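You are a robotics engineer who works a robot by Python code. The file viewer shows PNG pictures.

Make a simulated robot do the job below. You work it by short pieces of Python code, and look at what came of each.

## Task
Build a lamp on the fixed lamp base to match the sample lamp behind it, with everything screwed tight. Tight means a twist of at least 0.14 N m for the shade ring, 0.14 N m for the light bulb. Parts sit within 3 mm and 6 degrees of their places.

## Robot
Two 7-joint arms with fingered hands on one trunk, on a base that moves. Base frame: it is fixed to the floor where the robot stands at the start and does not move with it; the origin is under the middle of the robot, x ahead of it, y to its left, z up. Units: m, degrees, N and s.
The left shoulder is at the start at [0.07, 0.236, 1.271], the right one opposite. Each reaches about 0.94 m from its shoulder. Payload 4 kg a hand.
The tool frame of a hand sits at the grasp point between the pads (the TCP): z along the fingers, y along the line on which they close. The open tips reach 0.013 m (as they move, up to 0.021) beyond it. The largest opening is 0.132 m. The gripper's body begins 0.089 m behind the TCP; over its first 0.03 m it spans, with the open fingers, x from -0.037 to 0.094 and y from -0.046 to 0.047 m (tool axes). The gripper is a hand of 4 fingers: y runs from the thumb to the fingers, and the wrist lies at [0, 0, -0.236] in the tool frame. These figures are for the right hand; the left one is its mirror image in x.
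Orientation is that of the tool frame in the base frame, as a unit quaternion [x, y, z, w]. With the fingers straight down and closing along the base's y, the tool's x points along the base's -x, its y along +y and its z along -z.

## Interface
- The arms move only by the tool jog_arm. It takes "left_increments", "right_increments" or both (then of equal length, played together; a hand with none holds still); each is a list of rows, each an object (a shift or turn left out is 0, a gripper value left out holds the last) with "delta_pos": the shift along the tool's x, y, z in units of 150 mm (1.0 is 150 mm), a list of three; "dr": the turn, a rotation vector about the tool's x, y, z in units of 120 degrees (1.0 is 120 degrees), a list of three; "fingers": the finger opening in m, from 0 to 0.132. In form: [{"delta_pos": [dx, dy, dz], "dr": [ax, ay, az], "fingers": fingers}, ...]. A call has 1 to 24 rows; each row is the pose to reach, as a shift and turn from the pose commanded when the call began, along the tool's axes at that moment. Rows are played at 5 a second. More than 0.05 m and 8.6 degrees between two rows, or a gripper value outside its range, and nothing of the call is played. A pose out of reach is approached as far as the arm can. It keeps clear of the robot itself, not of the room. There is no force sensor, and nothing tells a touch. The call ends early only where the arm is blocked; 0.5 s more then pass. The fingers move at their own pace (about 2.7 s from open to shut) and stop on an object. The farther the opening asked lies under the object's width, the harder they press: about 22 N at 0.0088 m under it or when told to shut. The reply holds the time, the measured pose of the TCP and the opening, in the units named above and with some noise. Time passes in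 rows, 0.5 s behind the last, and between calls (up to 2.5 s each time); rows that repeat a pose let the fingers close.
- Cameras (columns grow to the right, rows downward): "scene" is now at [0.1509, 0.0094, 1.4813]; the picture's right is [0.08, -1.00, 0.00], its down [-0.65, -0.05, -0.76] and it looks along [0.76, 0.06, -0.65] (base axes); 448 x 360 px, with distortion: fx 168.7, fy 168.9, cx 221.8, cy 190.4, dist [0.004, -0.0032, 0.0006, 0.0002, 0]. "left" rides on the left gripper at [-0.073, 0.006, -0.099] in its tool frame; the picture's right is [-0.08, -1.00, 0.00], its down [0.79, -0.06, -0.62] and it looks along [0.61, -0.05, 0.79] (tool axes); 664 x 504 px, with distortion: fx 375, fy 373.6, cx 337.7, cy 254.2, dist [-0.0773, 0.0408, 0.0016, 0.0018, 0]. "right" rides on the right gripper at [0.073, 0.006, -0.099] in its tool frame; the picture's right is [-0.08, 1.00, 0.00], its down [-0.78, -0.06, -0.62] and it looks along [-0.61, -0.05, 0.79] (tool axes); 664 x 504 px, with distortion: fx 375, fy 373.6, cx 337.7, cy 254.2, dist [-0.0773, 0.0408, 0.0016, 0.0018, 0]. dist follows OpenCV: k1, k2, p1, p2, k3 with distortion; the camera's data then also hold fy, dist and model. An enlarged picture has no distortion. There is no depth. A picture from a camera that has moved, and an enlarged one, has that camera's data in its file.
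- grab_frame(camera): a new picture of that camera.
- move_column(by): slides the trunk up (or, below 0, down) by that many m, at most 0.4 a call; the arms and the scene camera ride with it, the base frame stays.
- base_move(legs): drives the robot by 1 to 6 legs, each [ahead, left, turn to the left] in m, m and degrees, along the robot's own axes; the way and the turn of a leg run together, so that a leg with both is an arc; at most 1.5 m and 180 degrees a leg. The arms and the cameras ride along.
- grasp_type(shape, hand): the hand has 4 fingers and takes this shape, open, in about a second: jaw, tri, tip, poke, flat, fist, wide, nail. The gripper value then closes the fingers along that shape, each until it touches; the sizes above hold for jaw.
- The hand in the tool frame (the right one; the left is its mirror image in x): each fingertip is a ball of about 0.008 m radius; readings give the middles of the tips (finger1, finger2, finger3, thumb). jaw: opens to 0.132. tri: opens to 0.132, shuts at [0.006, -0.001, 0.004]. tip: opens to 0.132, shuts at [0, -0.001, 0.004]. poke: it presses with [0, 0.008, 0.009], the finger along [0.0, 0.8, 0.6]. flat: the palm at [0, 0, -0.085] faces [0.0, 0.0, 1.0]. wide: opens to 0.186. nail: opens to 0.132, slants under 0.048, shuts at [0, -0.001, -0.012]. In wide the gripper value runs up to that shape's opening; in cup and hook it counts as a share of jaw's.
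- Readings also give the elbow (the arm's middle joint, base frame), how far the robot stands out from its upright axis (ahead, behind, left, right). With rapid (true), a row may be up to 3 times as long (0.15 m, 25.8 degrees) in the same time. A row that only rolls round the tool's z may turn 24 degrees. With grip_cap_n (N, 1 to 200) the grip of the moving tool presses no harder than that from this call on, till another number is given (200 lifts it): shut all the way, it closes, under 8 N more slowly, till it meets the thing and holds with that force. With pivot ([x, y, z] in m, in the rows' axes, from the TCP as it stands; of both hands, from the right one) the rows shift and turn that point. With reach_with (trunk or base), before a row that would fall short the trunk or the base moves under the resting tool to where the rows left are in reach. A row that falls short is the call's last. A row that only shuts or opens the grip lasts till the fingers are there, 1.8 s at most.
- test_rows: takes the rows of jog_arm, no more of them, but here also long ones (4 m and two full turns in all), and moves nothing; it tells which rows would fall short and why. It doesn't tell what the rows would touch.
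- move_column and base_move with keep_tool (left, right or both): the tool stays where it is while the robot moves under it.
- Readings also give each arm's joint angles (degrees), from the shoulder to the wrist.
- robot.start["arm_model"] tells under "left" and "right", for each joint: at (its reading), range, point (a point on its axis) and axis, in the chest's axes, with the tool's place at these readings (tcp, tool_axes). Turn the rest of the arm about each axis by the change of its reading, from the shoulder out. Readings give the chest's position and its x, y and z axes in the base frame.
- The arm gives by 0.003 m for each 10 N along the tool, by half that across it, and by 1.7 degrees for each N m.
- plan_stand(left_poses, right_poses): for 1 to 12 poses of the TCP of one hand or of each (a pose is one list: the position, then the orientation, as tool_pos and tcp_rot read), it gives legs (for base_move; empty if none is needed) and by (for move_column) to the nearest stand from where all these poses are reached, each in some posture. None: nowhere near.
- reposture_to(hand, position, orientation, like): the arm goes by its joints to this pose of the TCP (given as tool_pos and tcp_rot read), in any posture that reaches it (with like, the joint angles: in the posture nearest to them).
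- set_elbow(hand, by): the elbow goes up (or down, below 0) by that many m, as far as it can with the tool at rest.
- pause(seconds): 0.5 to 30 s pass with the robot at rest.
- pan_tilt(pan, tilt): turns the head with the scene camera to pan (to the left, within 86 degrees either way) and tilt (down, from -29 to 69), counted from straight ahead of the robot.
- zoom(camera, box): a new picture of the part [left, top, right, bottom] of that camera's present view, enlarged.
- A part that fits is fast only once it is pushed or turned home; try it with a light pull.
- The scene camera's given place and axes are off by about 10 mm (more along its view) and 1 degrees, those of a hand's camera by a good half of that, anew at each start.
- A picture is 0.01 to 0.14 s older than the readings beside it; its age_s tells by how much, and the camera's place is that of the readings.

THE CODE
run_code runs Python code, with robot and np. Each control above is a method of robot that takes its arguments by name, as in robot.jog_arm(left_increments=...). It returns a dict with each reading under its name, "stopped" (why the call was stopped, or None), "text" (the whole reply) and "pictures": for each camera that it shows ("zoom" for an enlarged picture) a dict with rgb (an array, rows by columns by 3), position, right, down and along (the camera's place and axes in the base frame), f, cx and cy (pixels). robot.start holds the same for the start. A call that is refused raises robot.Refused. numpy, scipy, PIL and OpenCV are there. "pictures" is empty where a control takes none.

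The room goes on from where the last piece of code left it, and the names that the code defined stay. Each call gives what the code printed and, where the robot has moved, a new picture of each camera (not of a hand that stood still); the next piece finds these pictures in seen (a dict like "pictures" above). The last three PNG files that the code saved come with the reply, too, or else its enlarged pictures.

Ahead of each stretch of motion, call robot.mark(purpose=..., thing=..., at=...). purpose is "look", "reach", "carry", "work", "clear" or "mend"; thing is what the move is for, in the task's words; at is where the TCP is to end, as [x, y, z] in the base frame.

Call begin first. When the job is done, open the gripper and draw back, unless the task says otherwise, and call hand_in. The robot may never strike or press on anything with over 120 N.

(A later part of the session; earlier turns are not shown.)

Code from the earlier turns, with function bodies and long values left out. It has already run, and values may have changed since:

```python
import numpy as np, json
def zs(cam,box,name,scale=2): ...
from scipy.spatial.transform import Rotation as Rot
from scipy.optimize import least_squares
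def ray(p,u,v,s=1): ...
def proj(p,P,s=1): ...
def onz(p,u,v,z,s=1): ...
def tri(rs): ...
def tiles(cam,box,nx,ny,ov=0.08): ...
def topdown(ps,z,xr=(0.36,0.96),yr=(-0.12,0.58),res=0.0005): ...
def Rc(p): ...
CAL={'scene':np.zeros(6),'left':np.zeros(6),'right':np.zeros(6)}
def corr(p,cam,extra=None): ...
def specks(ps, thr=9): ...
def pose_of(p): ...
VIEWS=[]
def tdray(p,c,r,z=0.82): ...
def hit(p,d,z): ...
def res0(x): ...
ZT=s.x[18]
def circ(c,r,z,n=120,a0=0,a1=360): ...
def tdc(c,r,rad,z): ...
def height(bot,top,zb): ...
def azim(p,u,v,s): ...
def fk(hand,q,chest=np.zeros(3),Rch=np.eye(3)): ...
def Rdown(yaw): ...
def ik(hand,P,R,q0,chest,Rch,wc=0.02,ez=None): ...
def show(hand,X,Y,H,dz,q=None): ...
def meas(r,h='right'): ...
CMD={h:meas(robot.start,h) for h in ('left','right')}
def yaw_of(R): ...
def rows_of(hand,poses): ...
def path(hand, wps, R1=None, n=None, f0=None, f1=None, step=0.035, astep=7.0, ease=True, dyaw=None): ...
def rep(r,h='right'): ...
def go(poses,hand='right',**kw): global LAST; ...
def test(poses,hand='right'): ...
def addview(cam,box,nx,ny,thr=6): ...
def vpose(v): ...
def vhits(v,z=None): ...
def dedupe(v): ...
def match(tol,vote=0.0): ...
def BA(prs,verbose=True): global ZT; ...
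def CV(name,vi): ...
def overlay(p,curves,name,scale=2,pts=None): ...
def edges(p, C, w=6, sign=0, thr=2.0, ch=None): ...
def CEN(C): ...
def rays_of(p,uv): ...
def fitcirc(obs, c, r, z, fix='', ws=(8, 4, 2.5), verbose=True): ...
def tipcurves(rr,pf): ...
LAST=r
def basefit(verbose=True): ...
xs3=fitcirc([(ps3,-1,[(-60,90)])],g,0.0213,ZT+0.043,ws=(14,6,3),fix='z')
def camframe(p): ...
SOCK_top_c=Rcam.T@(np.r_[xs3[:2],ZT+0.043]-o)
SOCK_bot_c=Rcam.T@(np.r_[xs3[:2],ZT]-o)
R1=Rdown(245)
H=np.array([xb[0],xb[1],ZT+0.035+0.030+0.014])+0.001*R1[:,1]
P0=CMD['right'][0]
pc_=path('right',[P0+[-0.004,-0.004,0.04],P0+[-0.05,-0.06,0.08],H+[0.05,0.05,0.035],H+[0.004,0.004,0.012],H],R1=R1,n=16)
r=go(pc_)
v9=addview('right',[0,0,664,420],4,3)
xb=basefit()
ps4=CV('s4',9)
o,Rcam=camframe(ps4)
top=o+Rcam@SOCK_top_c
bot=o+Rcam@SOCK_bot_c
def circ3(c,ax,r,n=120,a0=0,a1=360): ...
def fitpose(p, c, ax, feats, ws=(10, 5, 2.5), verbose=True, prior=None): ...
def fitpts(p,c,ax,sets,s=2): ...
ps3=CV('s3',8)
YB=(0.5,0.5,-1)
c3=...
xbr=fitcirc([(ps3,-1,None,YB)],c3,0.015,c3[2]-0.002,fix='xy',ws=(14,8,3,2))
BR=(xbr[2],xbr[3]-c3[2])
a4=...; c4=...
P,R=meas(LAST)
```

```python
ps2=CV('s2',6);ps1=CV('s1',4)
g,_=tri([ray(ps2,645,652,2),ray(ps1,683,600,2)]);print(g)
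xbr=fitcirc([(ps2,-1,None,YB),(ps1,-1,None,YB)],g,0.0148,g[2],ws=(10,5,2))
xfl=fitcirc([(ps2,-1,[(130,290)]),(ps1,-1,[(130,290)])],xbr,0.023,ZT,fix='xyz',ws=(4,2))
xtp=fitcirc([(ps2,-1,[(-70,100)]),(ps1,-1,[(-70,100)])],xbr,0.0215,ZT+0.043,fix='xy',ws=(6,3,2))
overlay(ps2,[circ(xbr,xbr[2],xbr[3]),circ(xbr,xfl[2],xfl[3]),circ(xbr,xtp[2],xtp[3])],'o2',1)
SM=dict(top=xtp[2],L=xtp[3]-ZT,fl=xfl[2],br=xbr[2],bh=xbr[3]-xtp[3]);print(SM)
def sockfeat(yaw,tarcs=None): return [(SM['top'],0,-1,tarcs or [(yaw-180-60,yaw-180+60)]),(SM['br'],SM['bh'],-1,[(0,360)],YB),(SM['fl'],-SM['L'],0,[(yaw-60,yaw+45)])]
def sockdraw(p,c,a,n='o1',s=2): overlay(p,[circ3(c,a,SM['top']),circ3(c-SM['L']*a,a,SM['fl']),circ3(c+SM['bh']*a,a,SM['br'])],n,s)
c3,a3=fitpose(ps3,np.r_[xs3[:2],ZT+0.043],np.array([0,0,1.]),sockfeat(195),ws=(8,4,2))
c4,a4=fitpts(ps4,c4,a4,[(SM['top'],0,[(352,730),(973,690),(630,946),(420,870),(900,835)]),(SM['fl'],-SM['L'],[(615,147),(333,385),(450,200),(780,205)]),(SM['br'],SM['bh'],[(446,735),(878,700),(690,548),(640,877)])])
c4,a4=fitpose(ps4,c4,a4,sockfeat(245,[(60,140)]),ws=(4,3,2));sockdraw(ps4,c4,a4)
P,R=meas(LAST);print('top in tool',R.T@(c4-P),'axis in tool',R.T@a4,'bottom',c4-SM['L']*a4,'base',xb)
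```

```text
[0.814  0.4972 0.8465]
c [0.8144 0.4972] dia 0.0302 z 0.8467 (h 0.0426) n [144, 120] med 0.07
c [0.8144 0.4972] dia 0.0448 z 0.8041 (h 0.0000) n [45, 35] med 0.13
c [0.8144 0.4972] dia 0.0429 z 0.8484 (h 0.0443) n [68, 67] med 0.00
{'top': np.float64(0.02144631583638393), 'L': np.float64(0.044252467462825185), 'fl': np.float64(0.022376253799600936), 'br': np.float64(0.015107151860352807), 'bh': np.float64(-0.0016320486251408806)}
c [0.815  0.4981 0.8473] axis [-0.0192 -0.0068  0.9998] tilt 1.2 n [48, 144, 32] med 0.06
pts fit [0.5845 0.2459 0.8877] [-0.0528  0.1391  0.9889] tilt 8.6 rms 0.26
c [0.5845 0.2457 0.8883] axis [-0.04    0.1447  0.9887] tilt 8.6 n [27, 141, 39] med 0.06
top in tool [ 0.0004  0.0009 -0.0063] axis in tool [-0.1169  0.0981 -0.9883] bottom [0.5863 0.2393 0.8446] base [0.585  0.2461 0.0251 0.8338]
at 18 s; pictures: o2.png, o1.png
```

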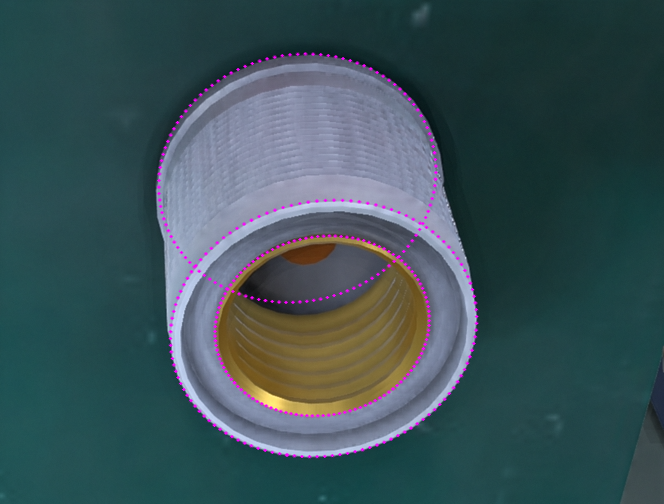

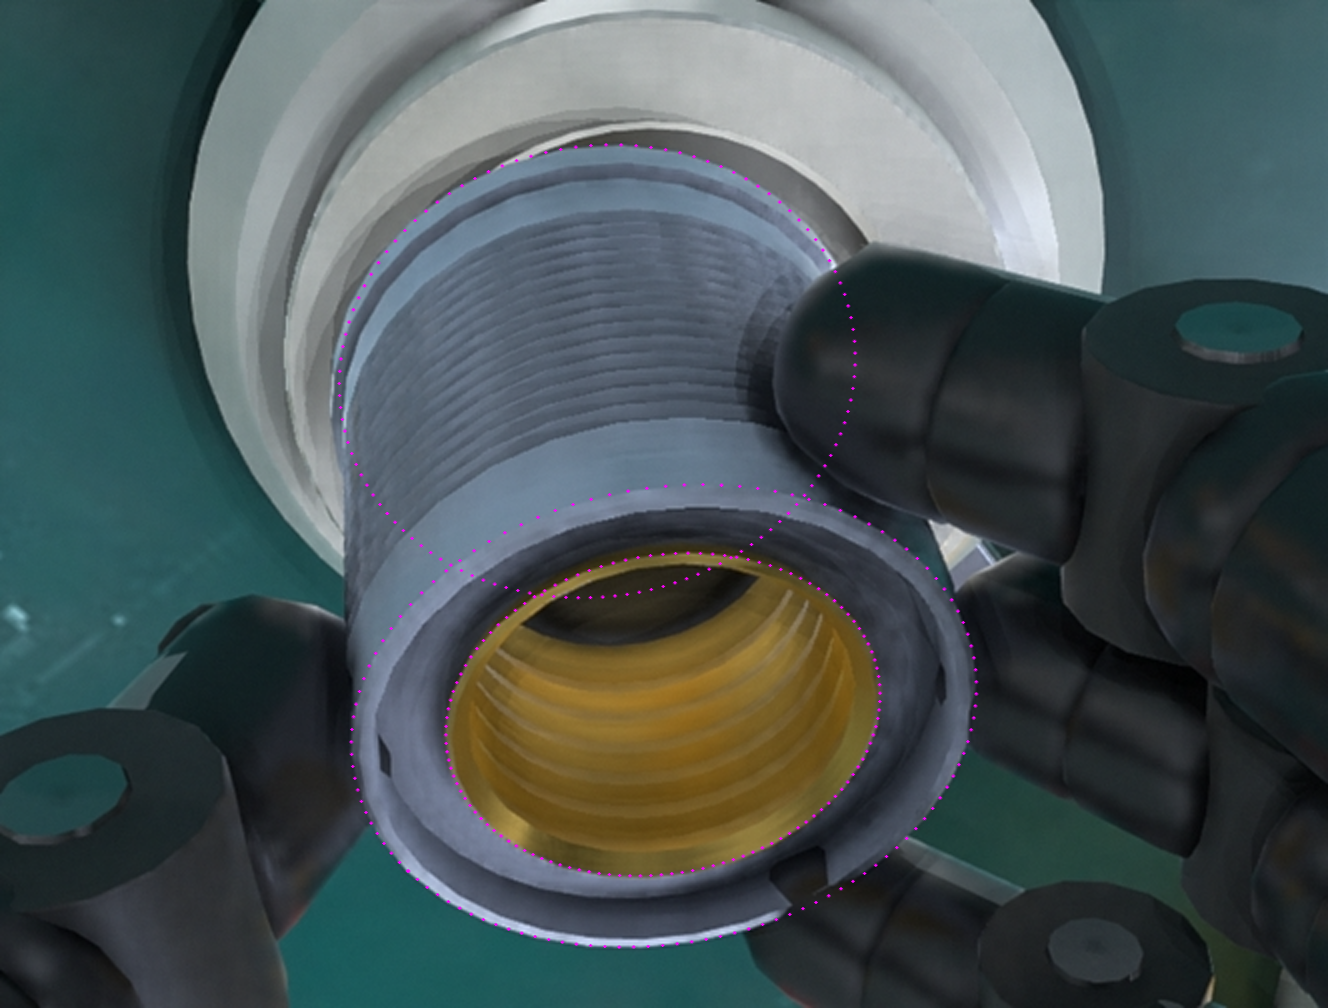

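```python
def align(c,a,target,hand='right'):
    # hand pose that brings held point c (axis a) to target with the axis upright
    P0,R0=CMD[hand];w=np.cross(a,[0,0,1.]);n=np.linalg.norm(w)
    dR=Rot.from_rotvec(w/n*np.arcsin(n)).as_matrix() if n>1e-9 else np.eye(3)
    return np.array(target)+dR@(P0-c),dR@R0
b4=c4-SM['L']*a4
P1,R1=align(b4,a4,[xb[0],xb[1],xb[3]+0.004])
pa=path('right',[P1],R1=R1,n=4);print(P1,test(pa))
r=go(pa);print(r['right_fingertips'])
v10=addview('right',[0,0,664,420],4,3);dedupe(v10)
BA(match(0.002,0.008),False);BA(match(0.0012));xb=basefit()
zs('right',[230,70,460,305],'s5');ps5=CV('s5',10)
o,Rcam=camframe(CV('s4',9));ct=Rcam.T@(c4-o);at=Rcam.T@a4;o,Rcam=camframe(ps5)
c5,a5=fitpose(ps5,o+Rcam@ct,Rcam@at,sockfeat(245,[(60,140)]),ws=(14,8,4,2))
overlay(ps5,[circ3(c5,a5,SM['top']),circ3(c5-SM['L']*a5,a5,SM['fl']),circ3(c5+SM['bh']*a5,a5,SM['br']),circ(xb,xb[2],xb[3])],'o1')
print('bottom',c5-SM['L']*a5,'base',xb)
```

```text
[0.5855 0.2473 0.8768] every row is in reach
right fingertips at the last pose, as now bent (base frame): [[0.56, 0.236, 0.869], [0.561, 0.26, 0.874], [0.583, 0.275, 0.875], [0.61, 0.237, 0.871]]
t 18.9 stopped None P [0.5859 0.2479 0.8749] err [ 0.4056  0.6233 -1.924 ] yaw -115.3 z [-0.0351  0.1478 -0.9884] gap 0.0291 q [123.9, 38.1, -120.5, 141.3, -56.4, 7.3, 57.7] elbow [0.6755, -0.0473, 1.2979]
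[[0.0224, 0.0166, 0.007], [0.0008, 0.0272, 0.005], [-0.0233, 0.0139, 0.005], [0.0003, -0.028, 0.003]]
right 105 specks; view 10
pairs [(4, 9, 17, 0.05), (4, 10, 17, 0.06), (5, 6, 6, 0.17), (5, 7, 88, 0.12), (5, 9, 19, 0.11), (5, 10, 18, 0.13), (6, 7, 16, 0.11), (6, 8, 9, 0.08), (6, 9, 4, 0.12), (6, 10, 5, 0.1), (7, 8, 4, 0.11), (7, 9, 23, 0.07), (7, 10, 24, 0.09), (9, 10, 20, 0.04)]
right [-2.6001  0.8607  1.185  -5.5321  7.9224  6.6188] sd [0.4252 1.6552 1.8056 0.7027 0.8785 0.9054]
scene [  2.5209  -4.827    1.8284  -0.4077 -21.5744   1.2101] ZT 0.8024 +- 0.0024
5 scene [-0.1  -0.69  0.33 -0.98 -0.1   0.29]
6 right [ 0.42 -0.31 -0.44  1.38  0.58 -0.01]
7 scene [ 0.    0.45 -0.39  0.39 -0.13  0.19]
8 right [-0.4   0.04  0.24 -0.64  0.44 -0.2 ]
9 right [-0.3  -0.02 -1.26 -0.69 -0.84 -0.07]
10 right [ 0.32  0.17  0.55 -0.21 -0.7   1.44]
c [0.5855 0.2459] dia 0.0503 z 0.8320 (h 0.0296) n [130, 130, 140] med 0.05
s5 784.8 316.9 396.9 (504, 664, 3)
c [0.585  0.2469 0.8802] axis [-0.003  -0.0008  1.    ] tilt 0.2 n [26, 139, 42] med 0.06
bottom [0.5852 0.2469 0.8359] base [0.5855 0.2459 0.0251 0.832 ]
at 19 s; pictures: scene, right, s5.png, o1.png
```

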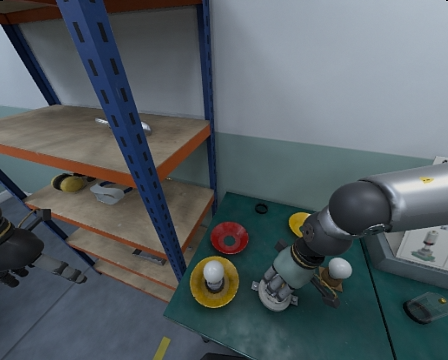

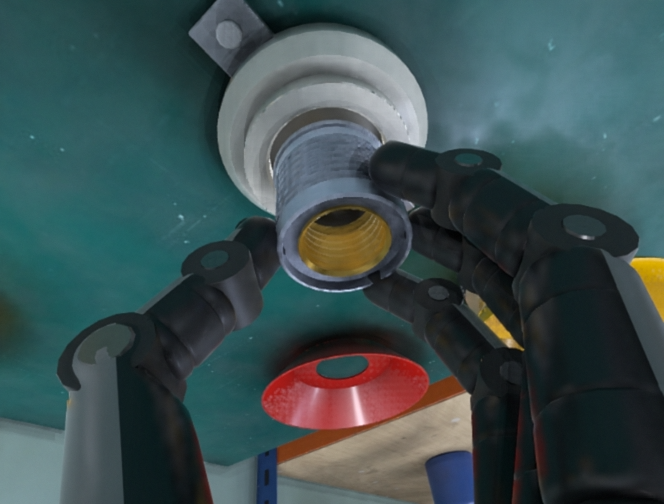

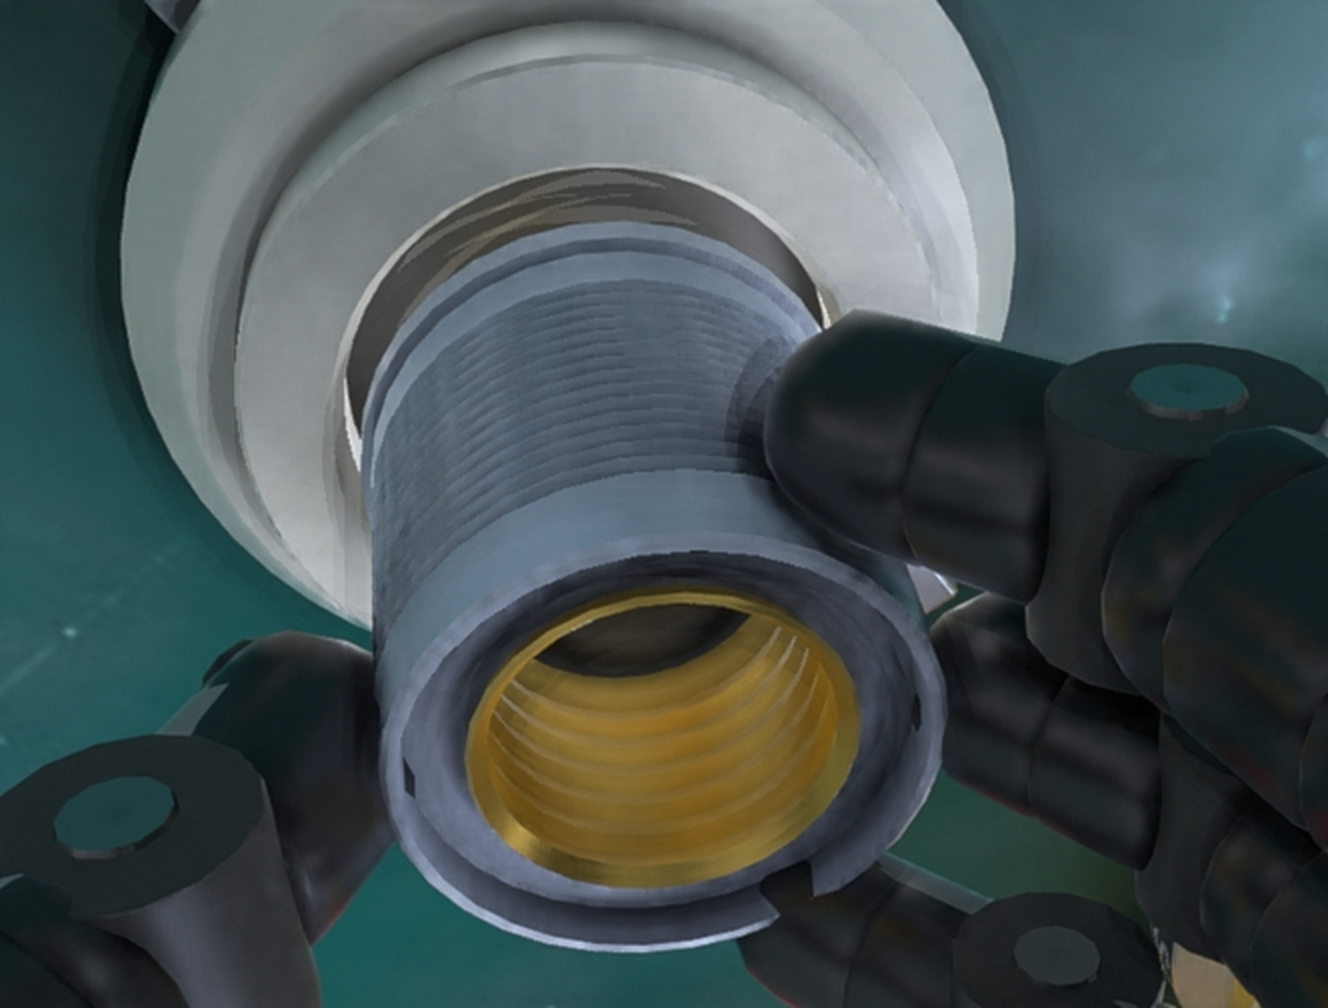

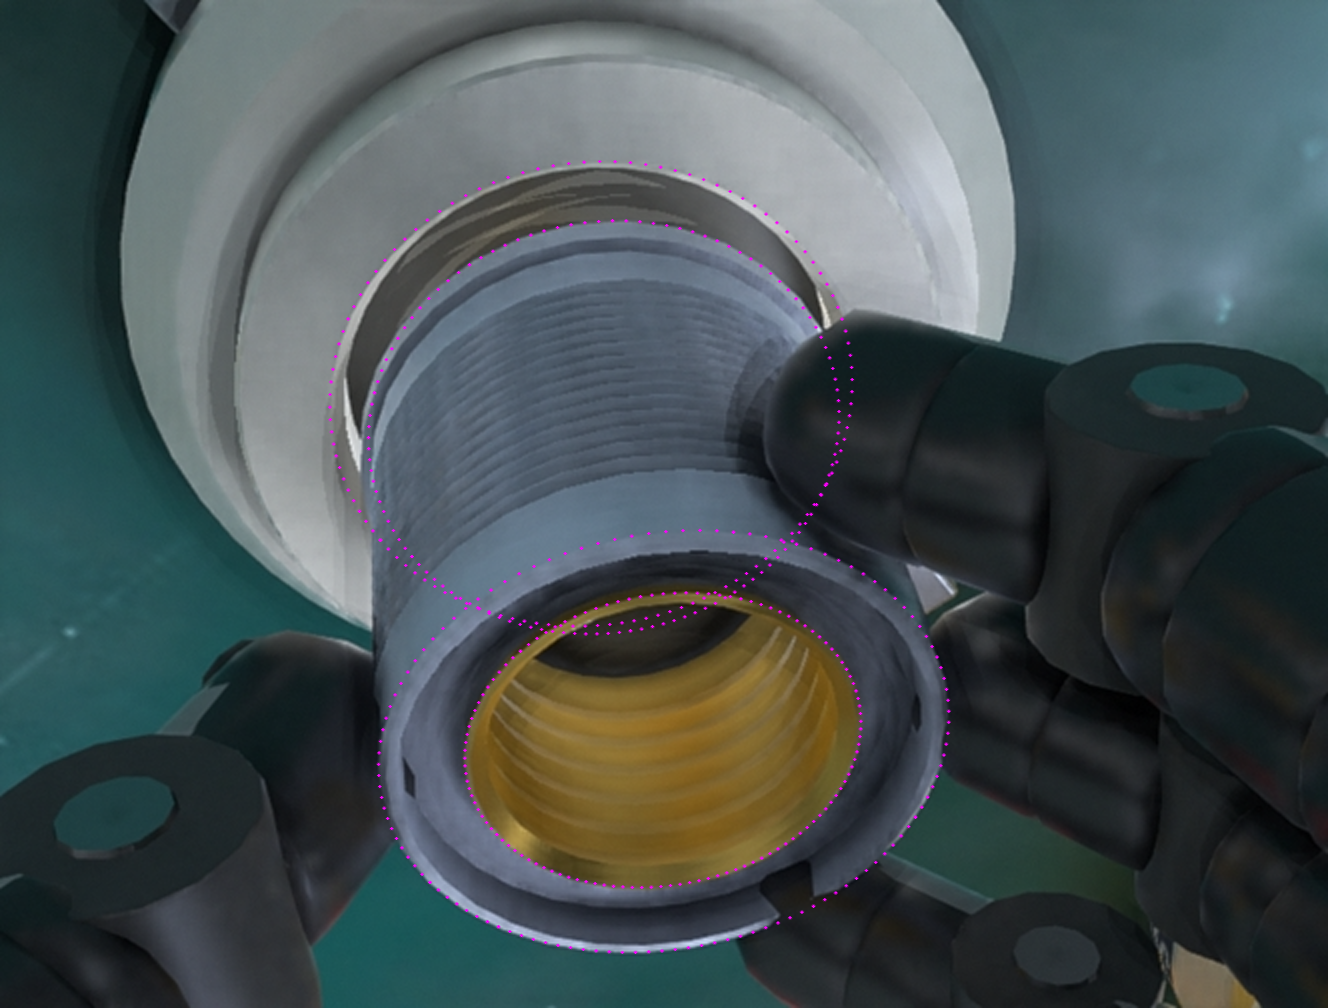

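```python
def besttile(vi,P):
    v=VIEWS[vi];best=None
    for t in v['tiles']:
        q=corr(t,v['cam'],v['extra']);u,w=proj(q,P)[0];h_,w_=t['rgb'].shape[:2];m=min(u,w_-u,w,h_-w)/q['f']
        if best is None or m>best[0]: best=(m,q)
    return best[1]
zs('scene',[185,250,245,314],'sam2')
v11=addview('scene',[175,200,365,358],3,3);dedupe(v11);BA(match(0.002,0.008),False);BA(match(0.0012),False);xb=basefit()
pA,pB,pC=CV('sample',0),CV('sam2',11),besttile(4,[0.516,0.407,0.86]);pL=CV('Lsample',1)
xr=fitcirc([(pA,-1,[(150,330)],YB),(pB,-1,None,YB),(pL,-1,[(80,290)],YB)],[0.5165,0.4065],0.069,ZT+0.059,ws=(12,6,3))
for q,n in [(pA,'o1'),(pB,'o2'),(pC,'o3')]:
    overlay(q,[circ(xr,xr[2],xr[3]),circ(xr,0.0215,ZT+0.066,60),circ(xr,0.028,ZT+0.045,60),circ(xr,0.0415,ZT+0.032,60)],n)
```

```text
sam2 949.1 262.2 -334.6 (358, 448, 3)
scene 330 specks; view 11
c [0.5855 0.2459] dia 0.0503 z 0.8320 (h 0.0296) n [130, 130, 140] med 0.05
c [0.5167 0.4079] dia 0.1380 z 0.8616 (h 0.0593) n [72, 144, 84] med 0.00
at 19 s; pictures: o1.png, o2.png, o3.png
```

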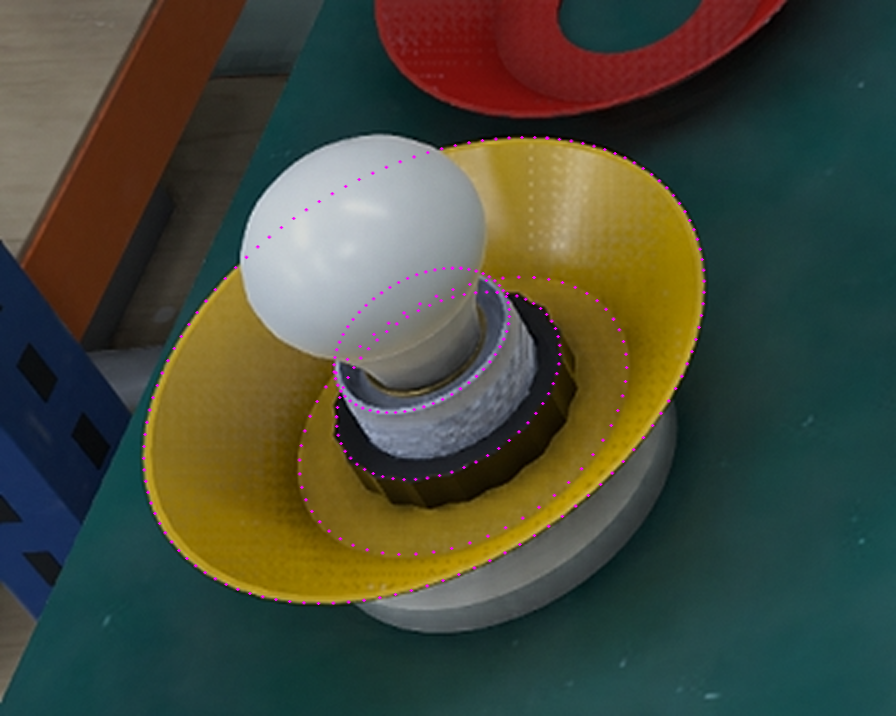

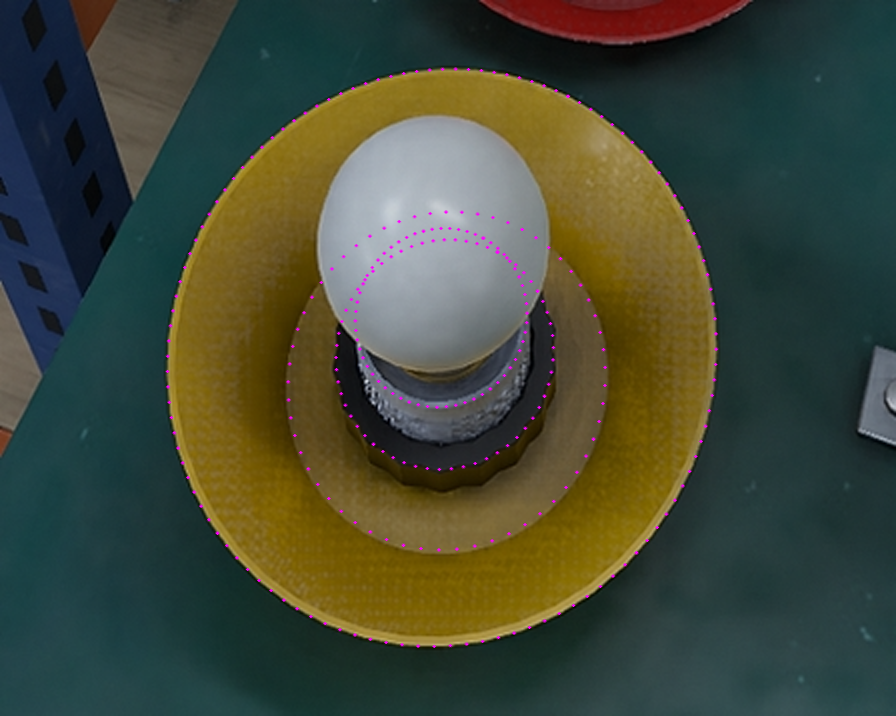

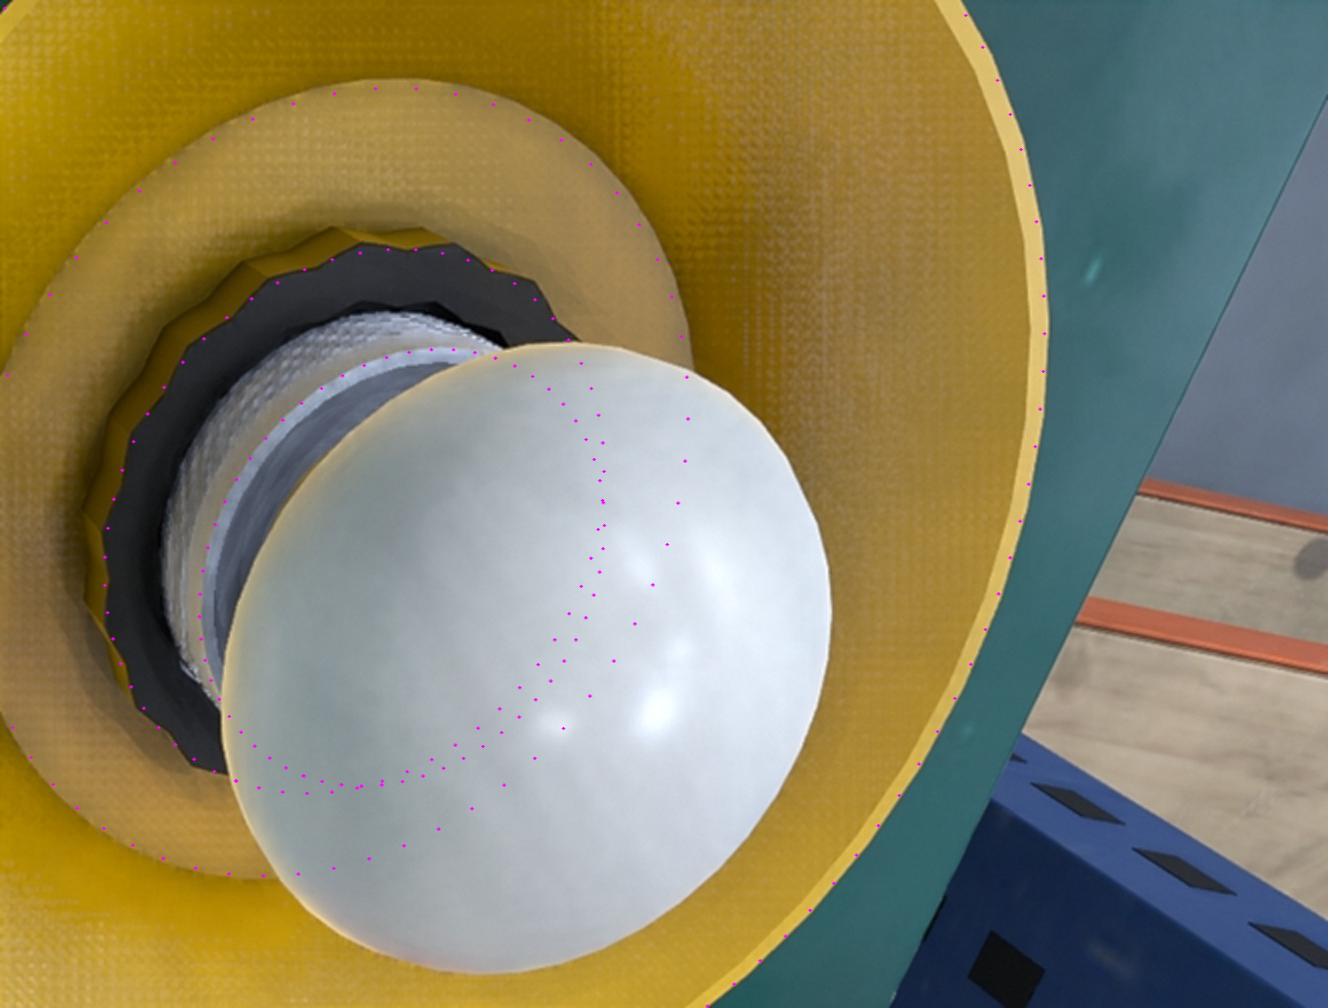

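```python
P0,R0=CMD['right'];P0=P0+[0.0001,-0.0012,0]
pp=[(P0+[0,0,-d],R0,None) for d in (0.002,0.005,0.008,0.011,0.014,0.0165)]
robot.mark(purpose='work',thing='lamp socket (press into the lamp base)',at=[float(x) for x in pp[-1][0]])
r=go(pp);print(r['right_fingertips'])
def newview(box=[0,0,664,420],nx=4,ny=3):
    global xb
    v=addview('right',box,nx,ny);dedupe(v);BA(match(0.002,0.008),False);BA(match(0.0012),False);xb=basefit(False)
    i=len(VIEWS)-1;print('view',i,'extra',(v['extra']*1000).round(2),'matches',sum(len(m[2]) for m in match(0.0012) if m[1]==i),'ZT %.4f'%ZT,'base',xb[:2],'cal',(CAL['right']*1000).round(1));return i
vi=newview()
zs('right',[220,70,470,315],'s6');ps6=CV('s6',vi)
o,Rcam=camframe(ps6)
c6,a6=fitpose(ps6,o+Rcam@ct,Rcam@at,sockfeat(245,[(60,140)])[:2],ws=(24,14,8,4,2))
overlay(ps6,[circ3(c6,a6,SM['top']),circ3(c6+SM['bh']*a6,a6,SM['br']),circ(xb,xb[2],xb[3]),circ(xb,SM['top'],ZT+0.0655,40)],'o1')
print('top h',c6[2]-ZT)
```

```text
t 20.3 stopped None P [0.5874 0.2472 0.8677] err [1.8056 1.1233 7.376 ] yaw -115.3 z [-0.0296  0.1467 -0.9887] gap 0.0302 q [122.3, 37.9, -121.1, 140.9, -56.2, 5.4, 56.9] elbow [0.6777, -0.0482, 1.294]
[[0.0226, 0.0158, 0.0048], [0.0003, 0.0259, 0.005], [-0.0237, 0.0115, 0.0049], [0.0003, -0.028, 0.003]]
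right 107 specks; view 12
view 12 extra [ 0.54 -0.58  0.32 -0.98  0.15  0.52] matches 159 ZT 0.8022 base [0.5857 0.2461] cal [-2.5  0.8  1.5 -5.7  8.   6.7]
s6 751.9 317.5 380.8 (504, 664, 3)
c [0.5865 0.2468 0.8732] axis [ 0.0015 -0.0353  0.9994] tilt 2.0 n [26, 142] med 0.06
top h 0.07098570013421257
at 20 s; pictures: scene, right, s6.png, o1.png
```

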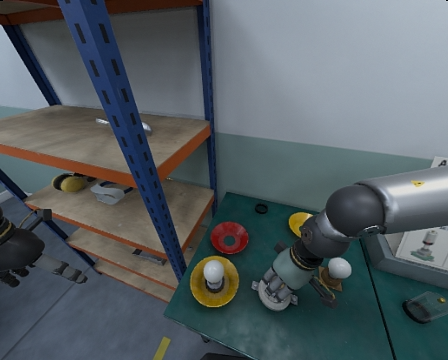

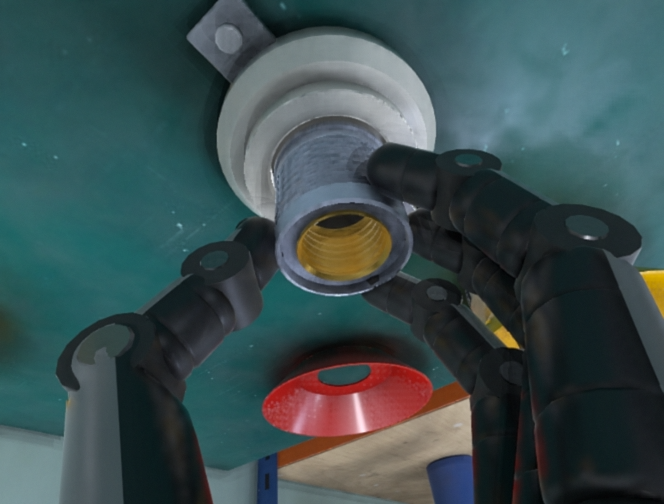

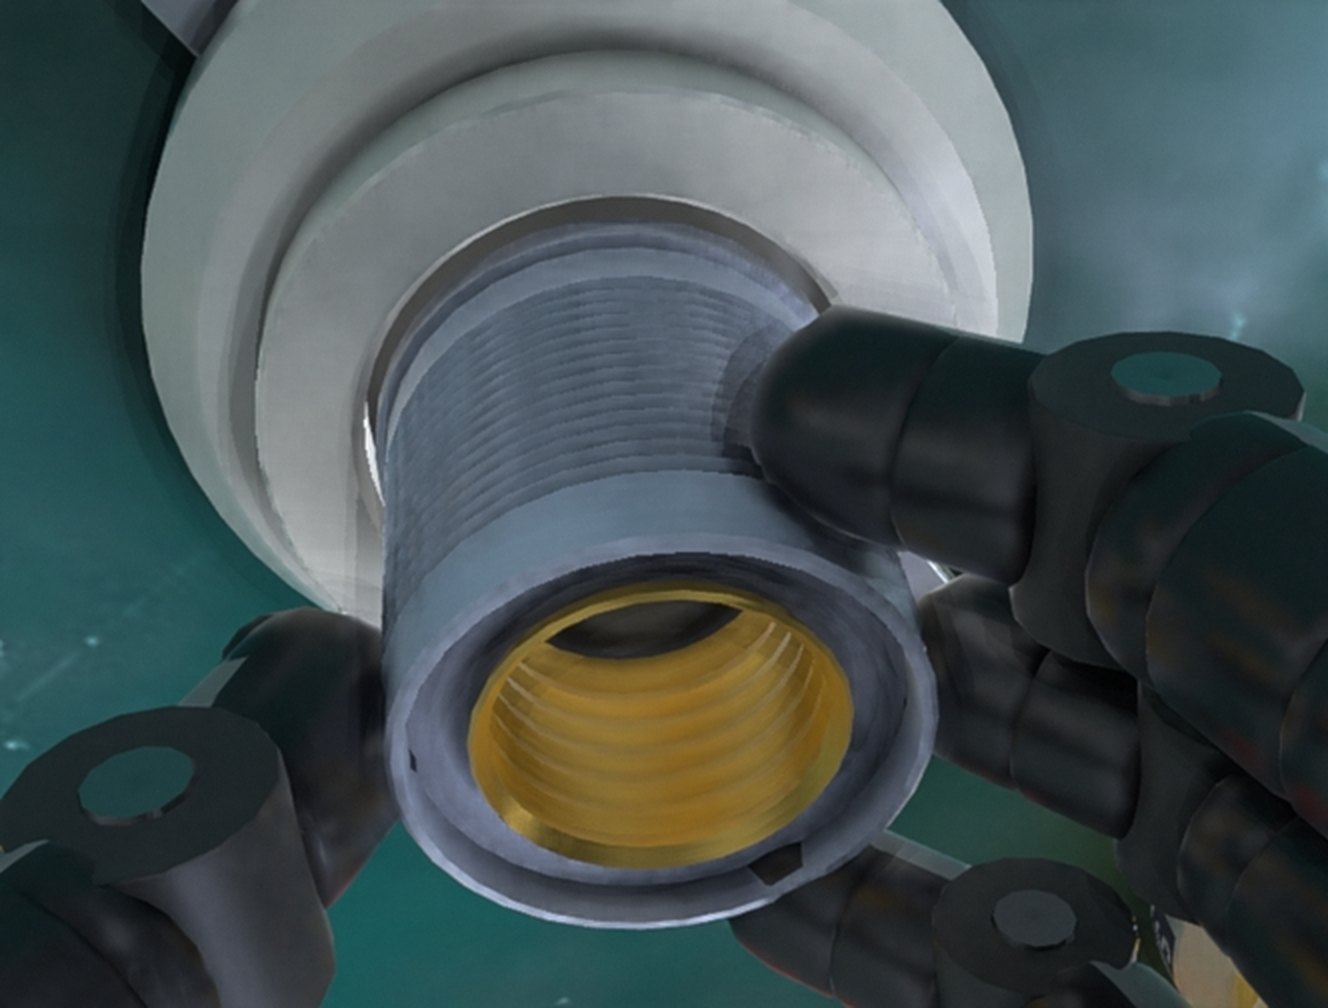

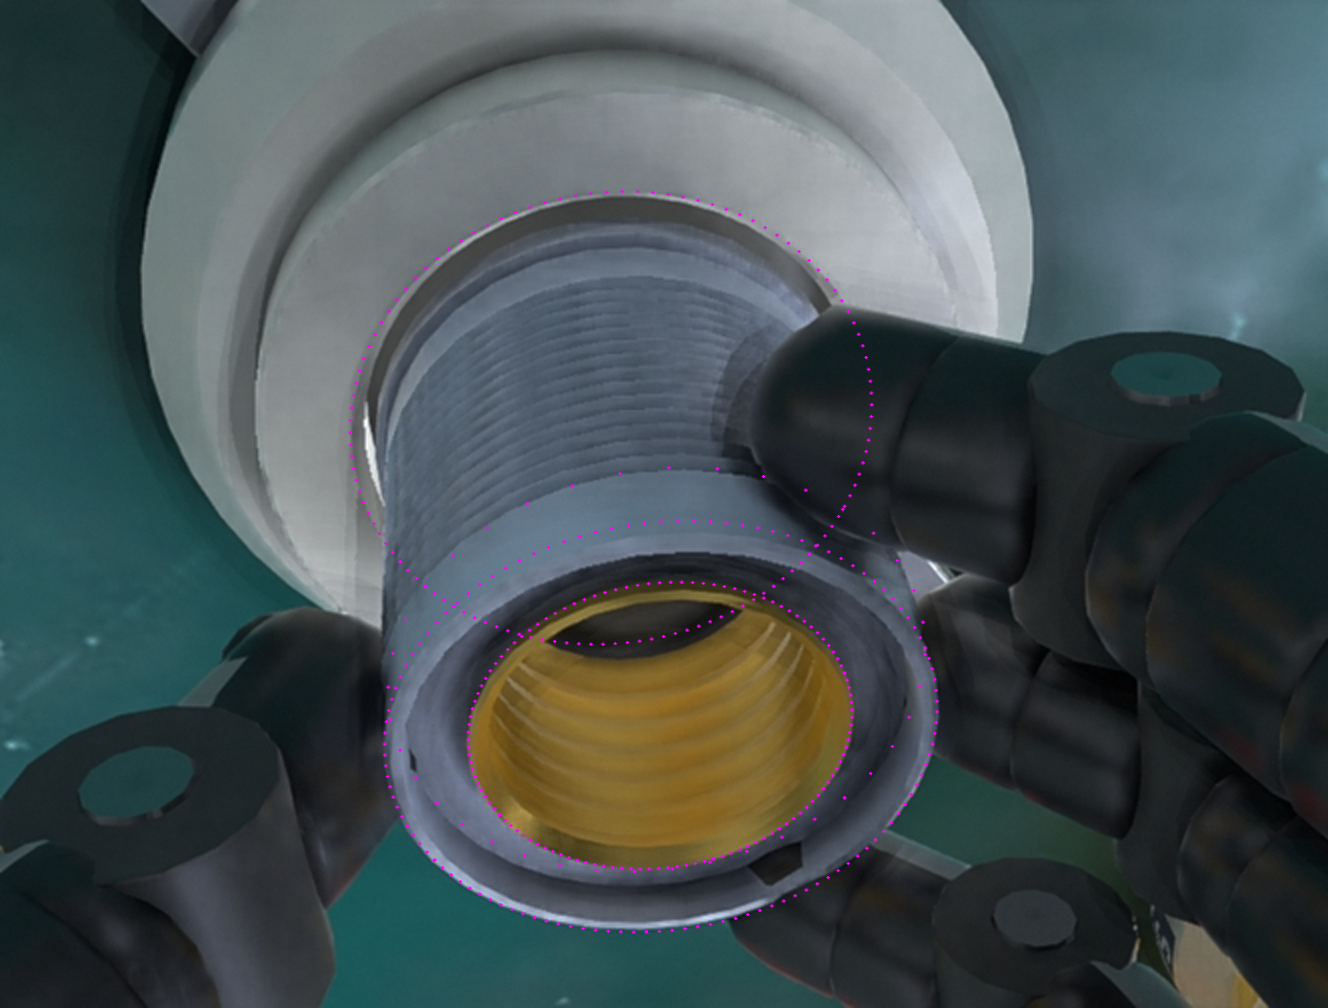

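```python
zs('right',[255,95,405,209],'f6');zs('scene',[250,270,302,315],'f6s')
print(vpose(VIEWS[12])['position']-vpose(VIEWS[10])['position'],np.degrees(Rot.from_matrix(Rc(vpose(VIEWS[12]))@Rc(vpose(VIEWS[10])).T).as_rotvec()))
```

```text
f6 1611.0 366.7 699.7 (504, 664, 3)
f6s 1350.1 -208.8 -635.0 (358, 448, 3)
[ 0.0004 -0.0005 -0.0088] [ 0.2218 -0.2784  0.0284]
at 20 s; pictures: f6.png, f6s.png
```

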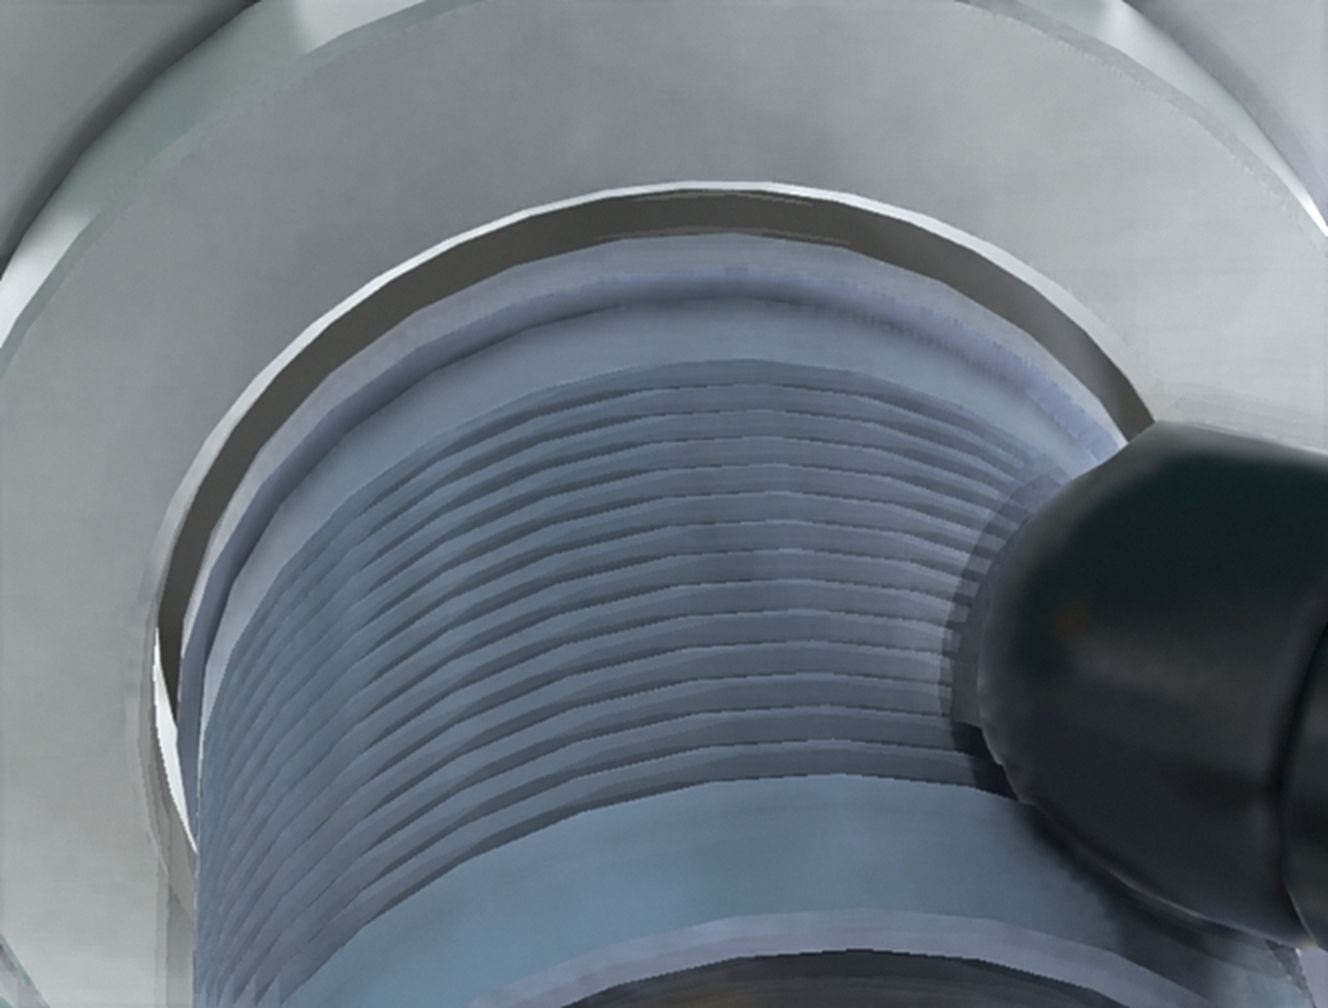

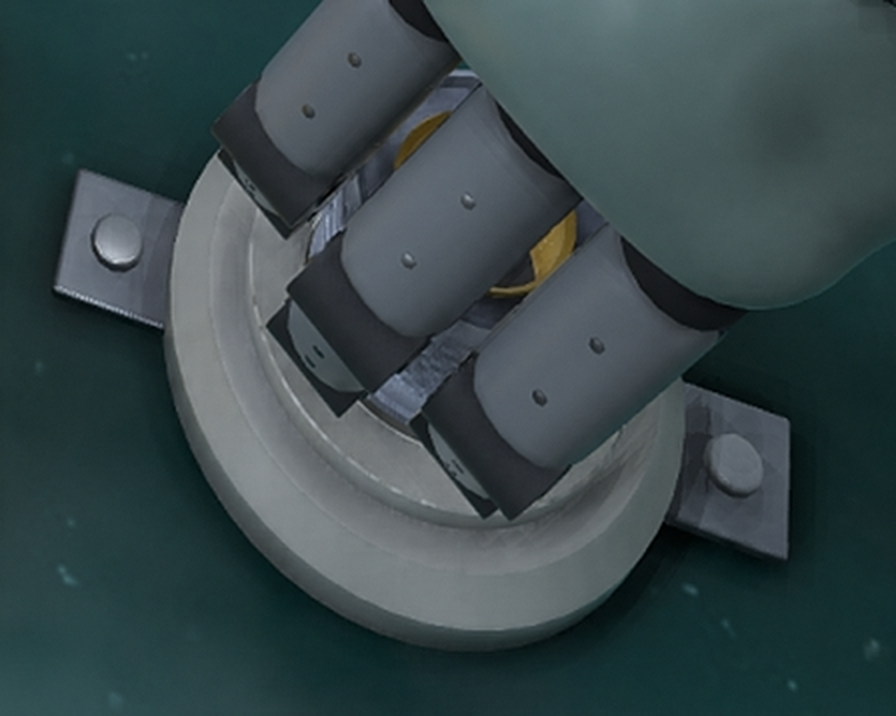

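```python
ps2=CV('s2',6);ps1=CV('s1',4);ps3=CV('s3',8)
g,_=tri([ray(ps2,645,652,2),ray(ps1,683,600,2)])
xbr=fitcirc([(ps2,-1,None,YB),(ps1,-1,None,YB)],g,0.0151,g[2],ws=(6,4,2))
def ptsrh(p,c,uv,s=2):
    D=rays_of(p,(np.array(uv,float)+0.5)/s-0.5);o=p['position']
    q=least_squares(lambda x:(np.linalg.norm((o+D*(x[1]-o[2])/D[:,2:3])[:,:2]-c[:2],axis=1)-x[0])*1000,[0.022,ZT+0.01]);return q.x
A2=[(125,290)]
for nm,r0,h0,sg,arc in [('flange bottom',0.023,0.0012,-1,[(125,290)]),('thread top',0.022,0.036,-1,[(140,275)]),('top far',0.0215,0.044,-1,[(-75,115)])]:
    print(nm,end=' ');x=fitcirc([(ps2,sg,arc),(ps1,sg,arc)],xbr,r0,ZT+h0,fix='xy',ws=(5,3,2));SM[nm]=(x[2],x[3]-ZT)
SM['brass']=(xbr[2],xbr[3]-ZT)
overlay(ps2,[circ(xbr,SM[k][0],ZT+SM[k][1]) for k in ['flange bottom','thread top','top far','brass']],'o2')
pf6=CV('f6',12);ps6=CV('s6',12)
F=lambda k,sg,arc,ch=None:(SM[k][0],SM[k][1],sg,arc,ch)
cb,ab=fitpose([ps6,pf6],c6-0.044*a6,a6,[[F('brass',-1,[(0,360)],YB),F('top far',-1,[(60,140)])],[F('flange bottom',-1,[(195,320)]),F('thread top',-1,[(215,310)])]],ws=(14,8,4,2))
print('foot offset',(cb[:2]-xb[:2])*1000,'h',cb[2]-ZT)
overlay(pf6,[circ3(cb+SM[k][1]*ab,ab,SM[k][0]) for k in ['flange bottom','thread top','top far','brass']]+[circ(xb,xb[2],xb[3])],'o1')
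```

```text
c [0.8151 0.4973] dia 0.0302 z 0.8448 (h 0.0425) n [144, 120] med 0.06
flange bottom c [0.8151 0.4973] dia 0.0456 z 0.8032 (h 0.0010) n [65, 64] med 0.06
thread top c [0.8151 0.4973] dia 0.0437 z 0.8379 (h 0.0356) n [36, 48] med 0.06
top far c [0.8151 0.4973] dia 0.0429 z 0.8464 (h 0.0442) n [76, 75] med 0.00
c [0.5858 0.2465 0.8296] axis [0.015  0.0025 0.9999] tilt 0.9 n [139, 27, 50, 30] med 0.05
foot offset [0.1307 0.476 ] h 0.027400831741873466
at 20 s; pictures: o2.png, o1.png
```

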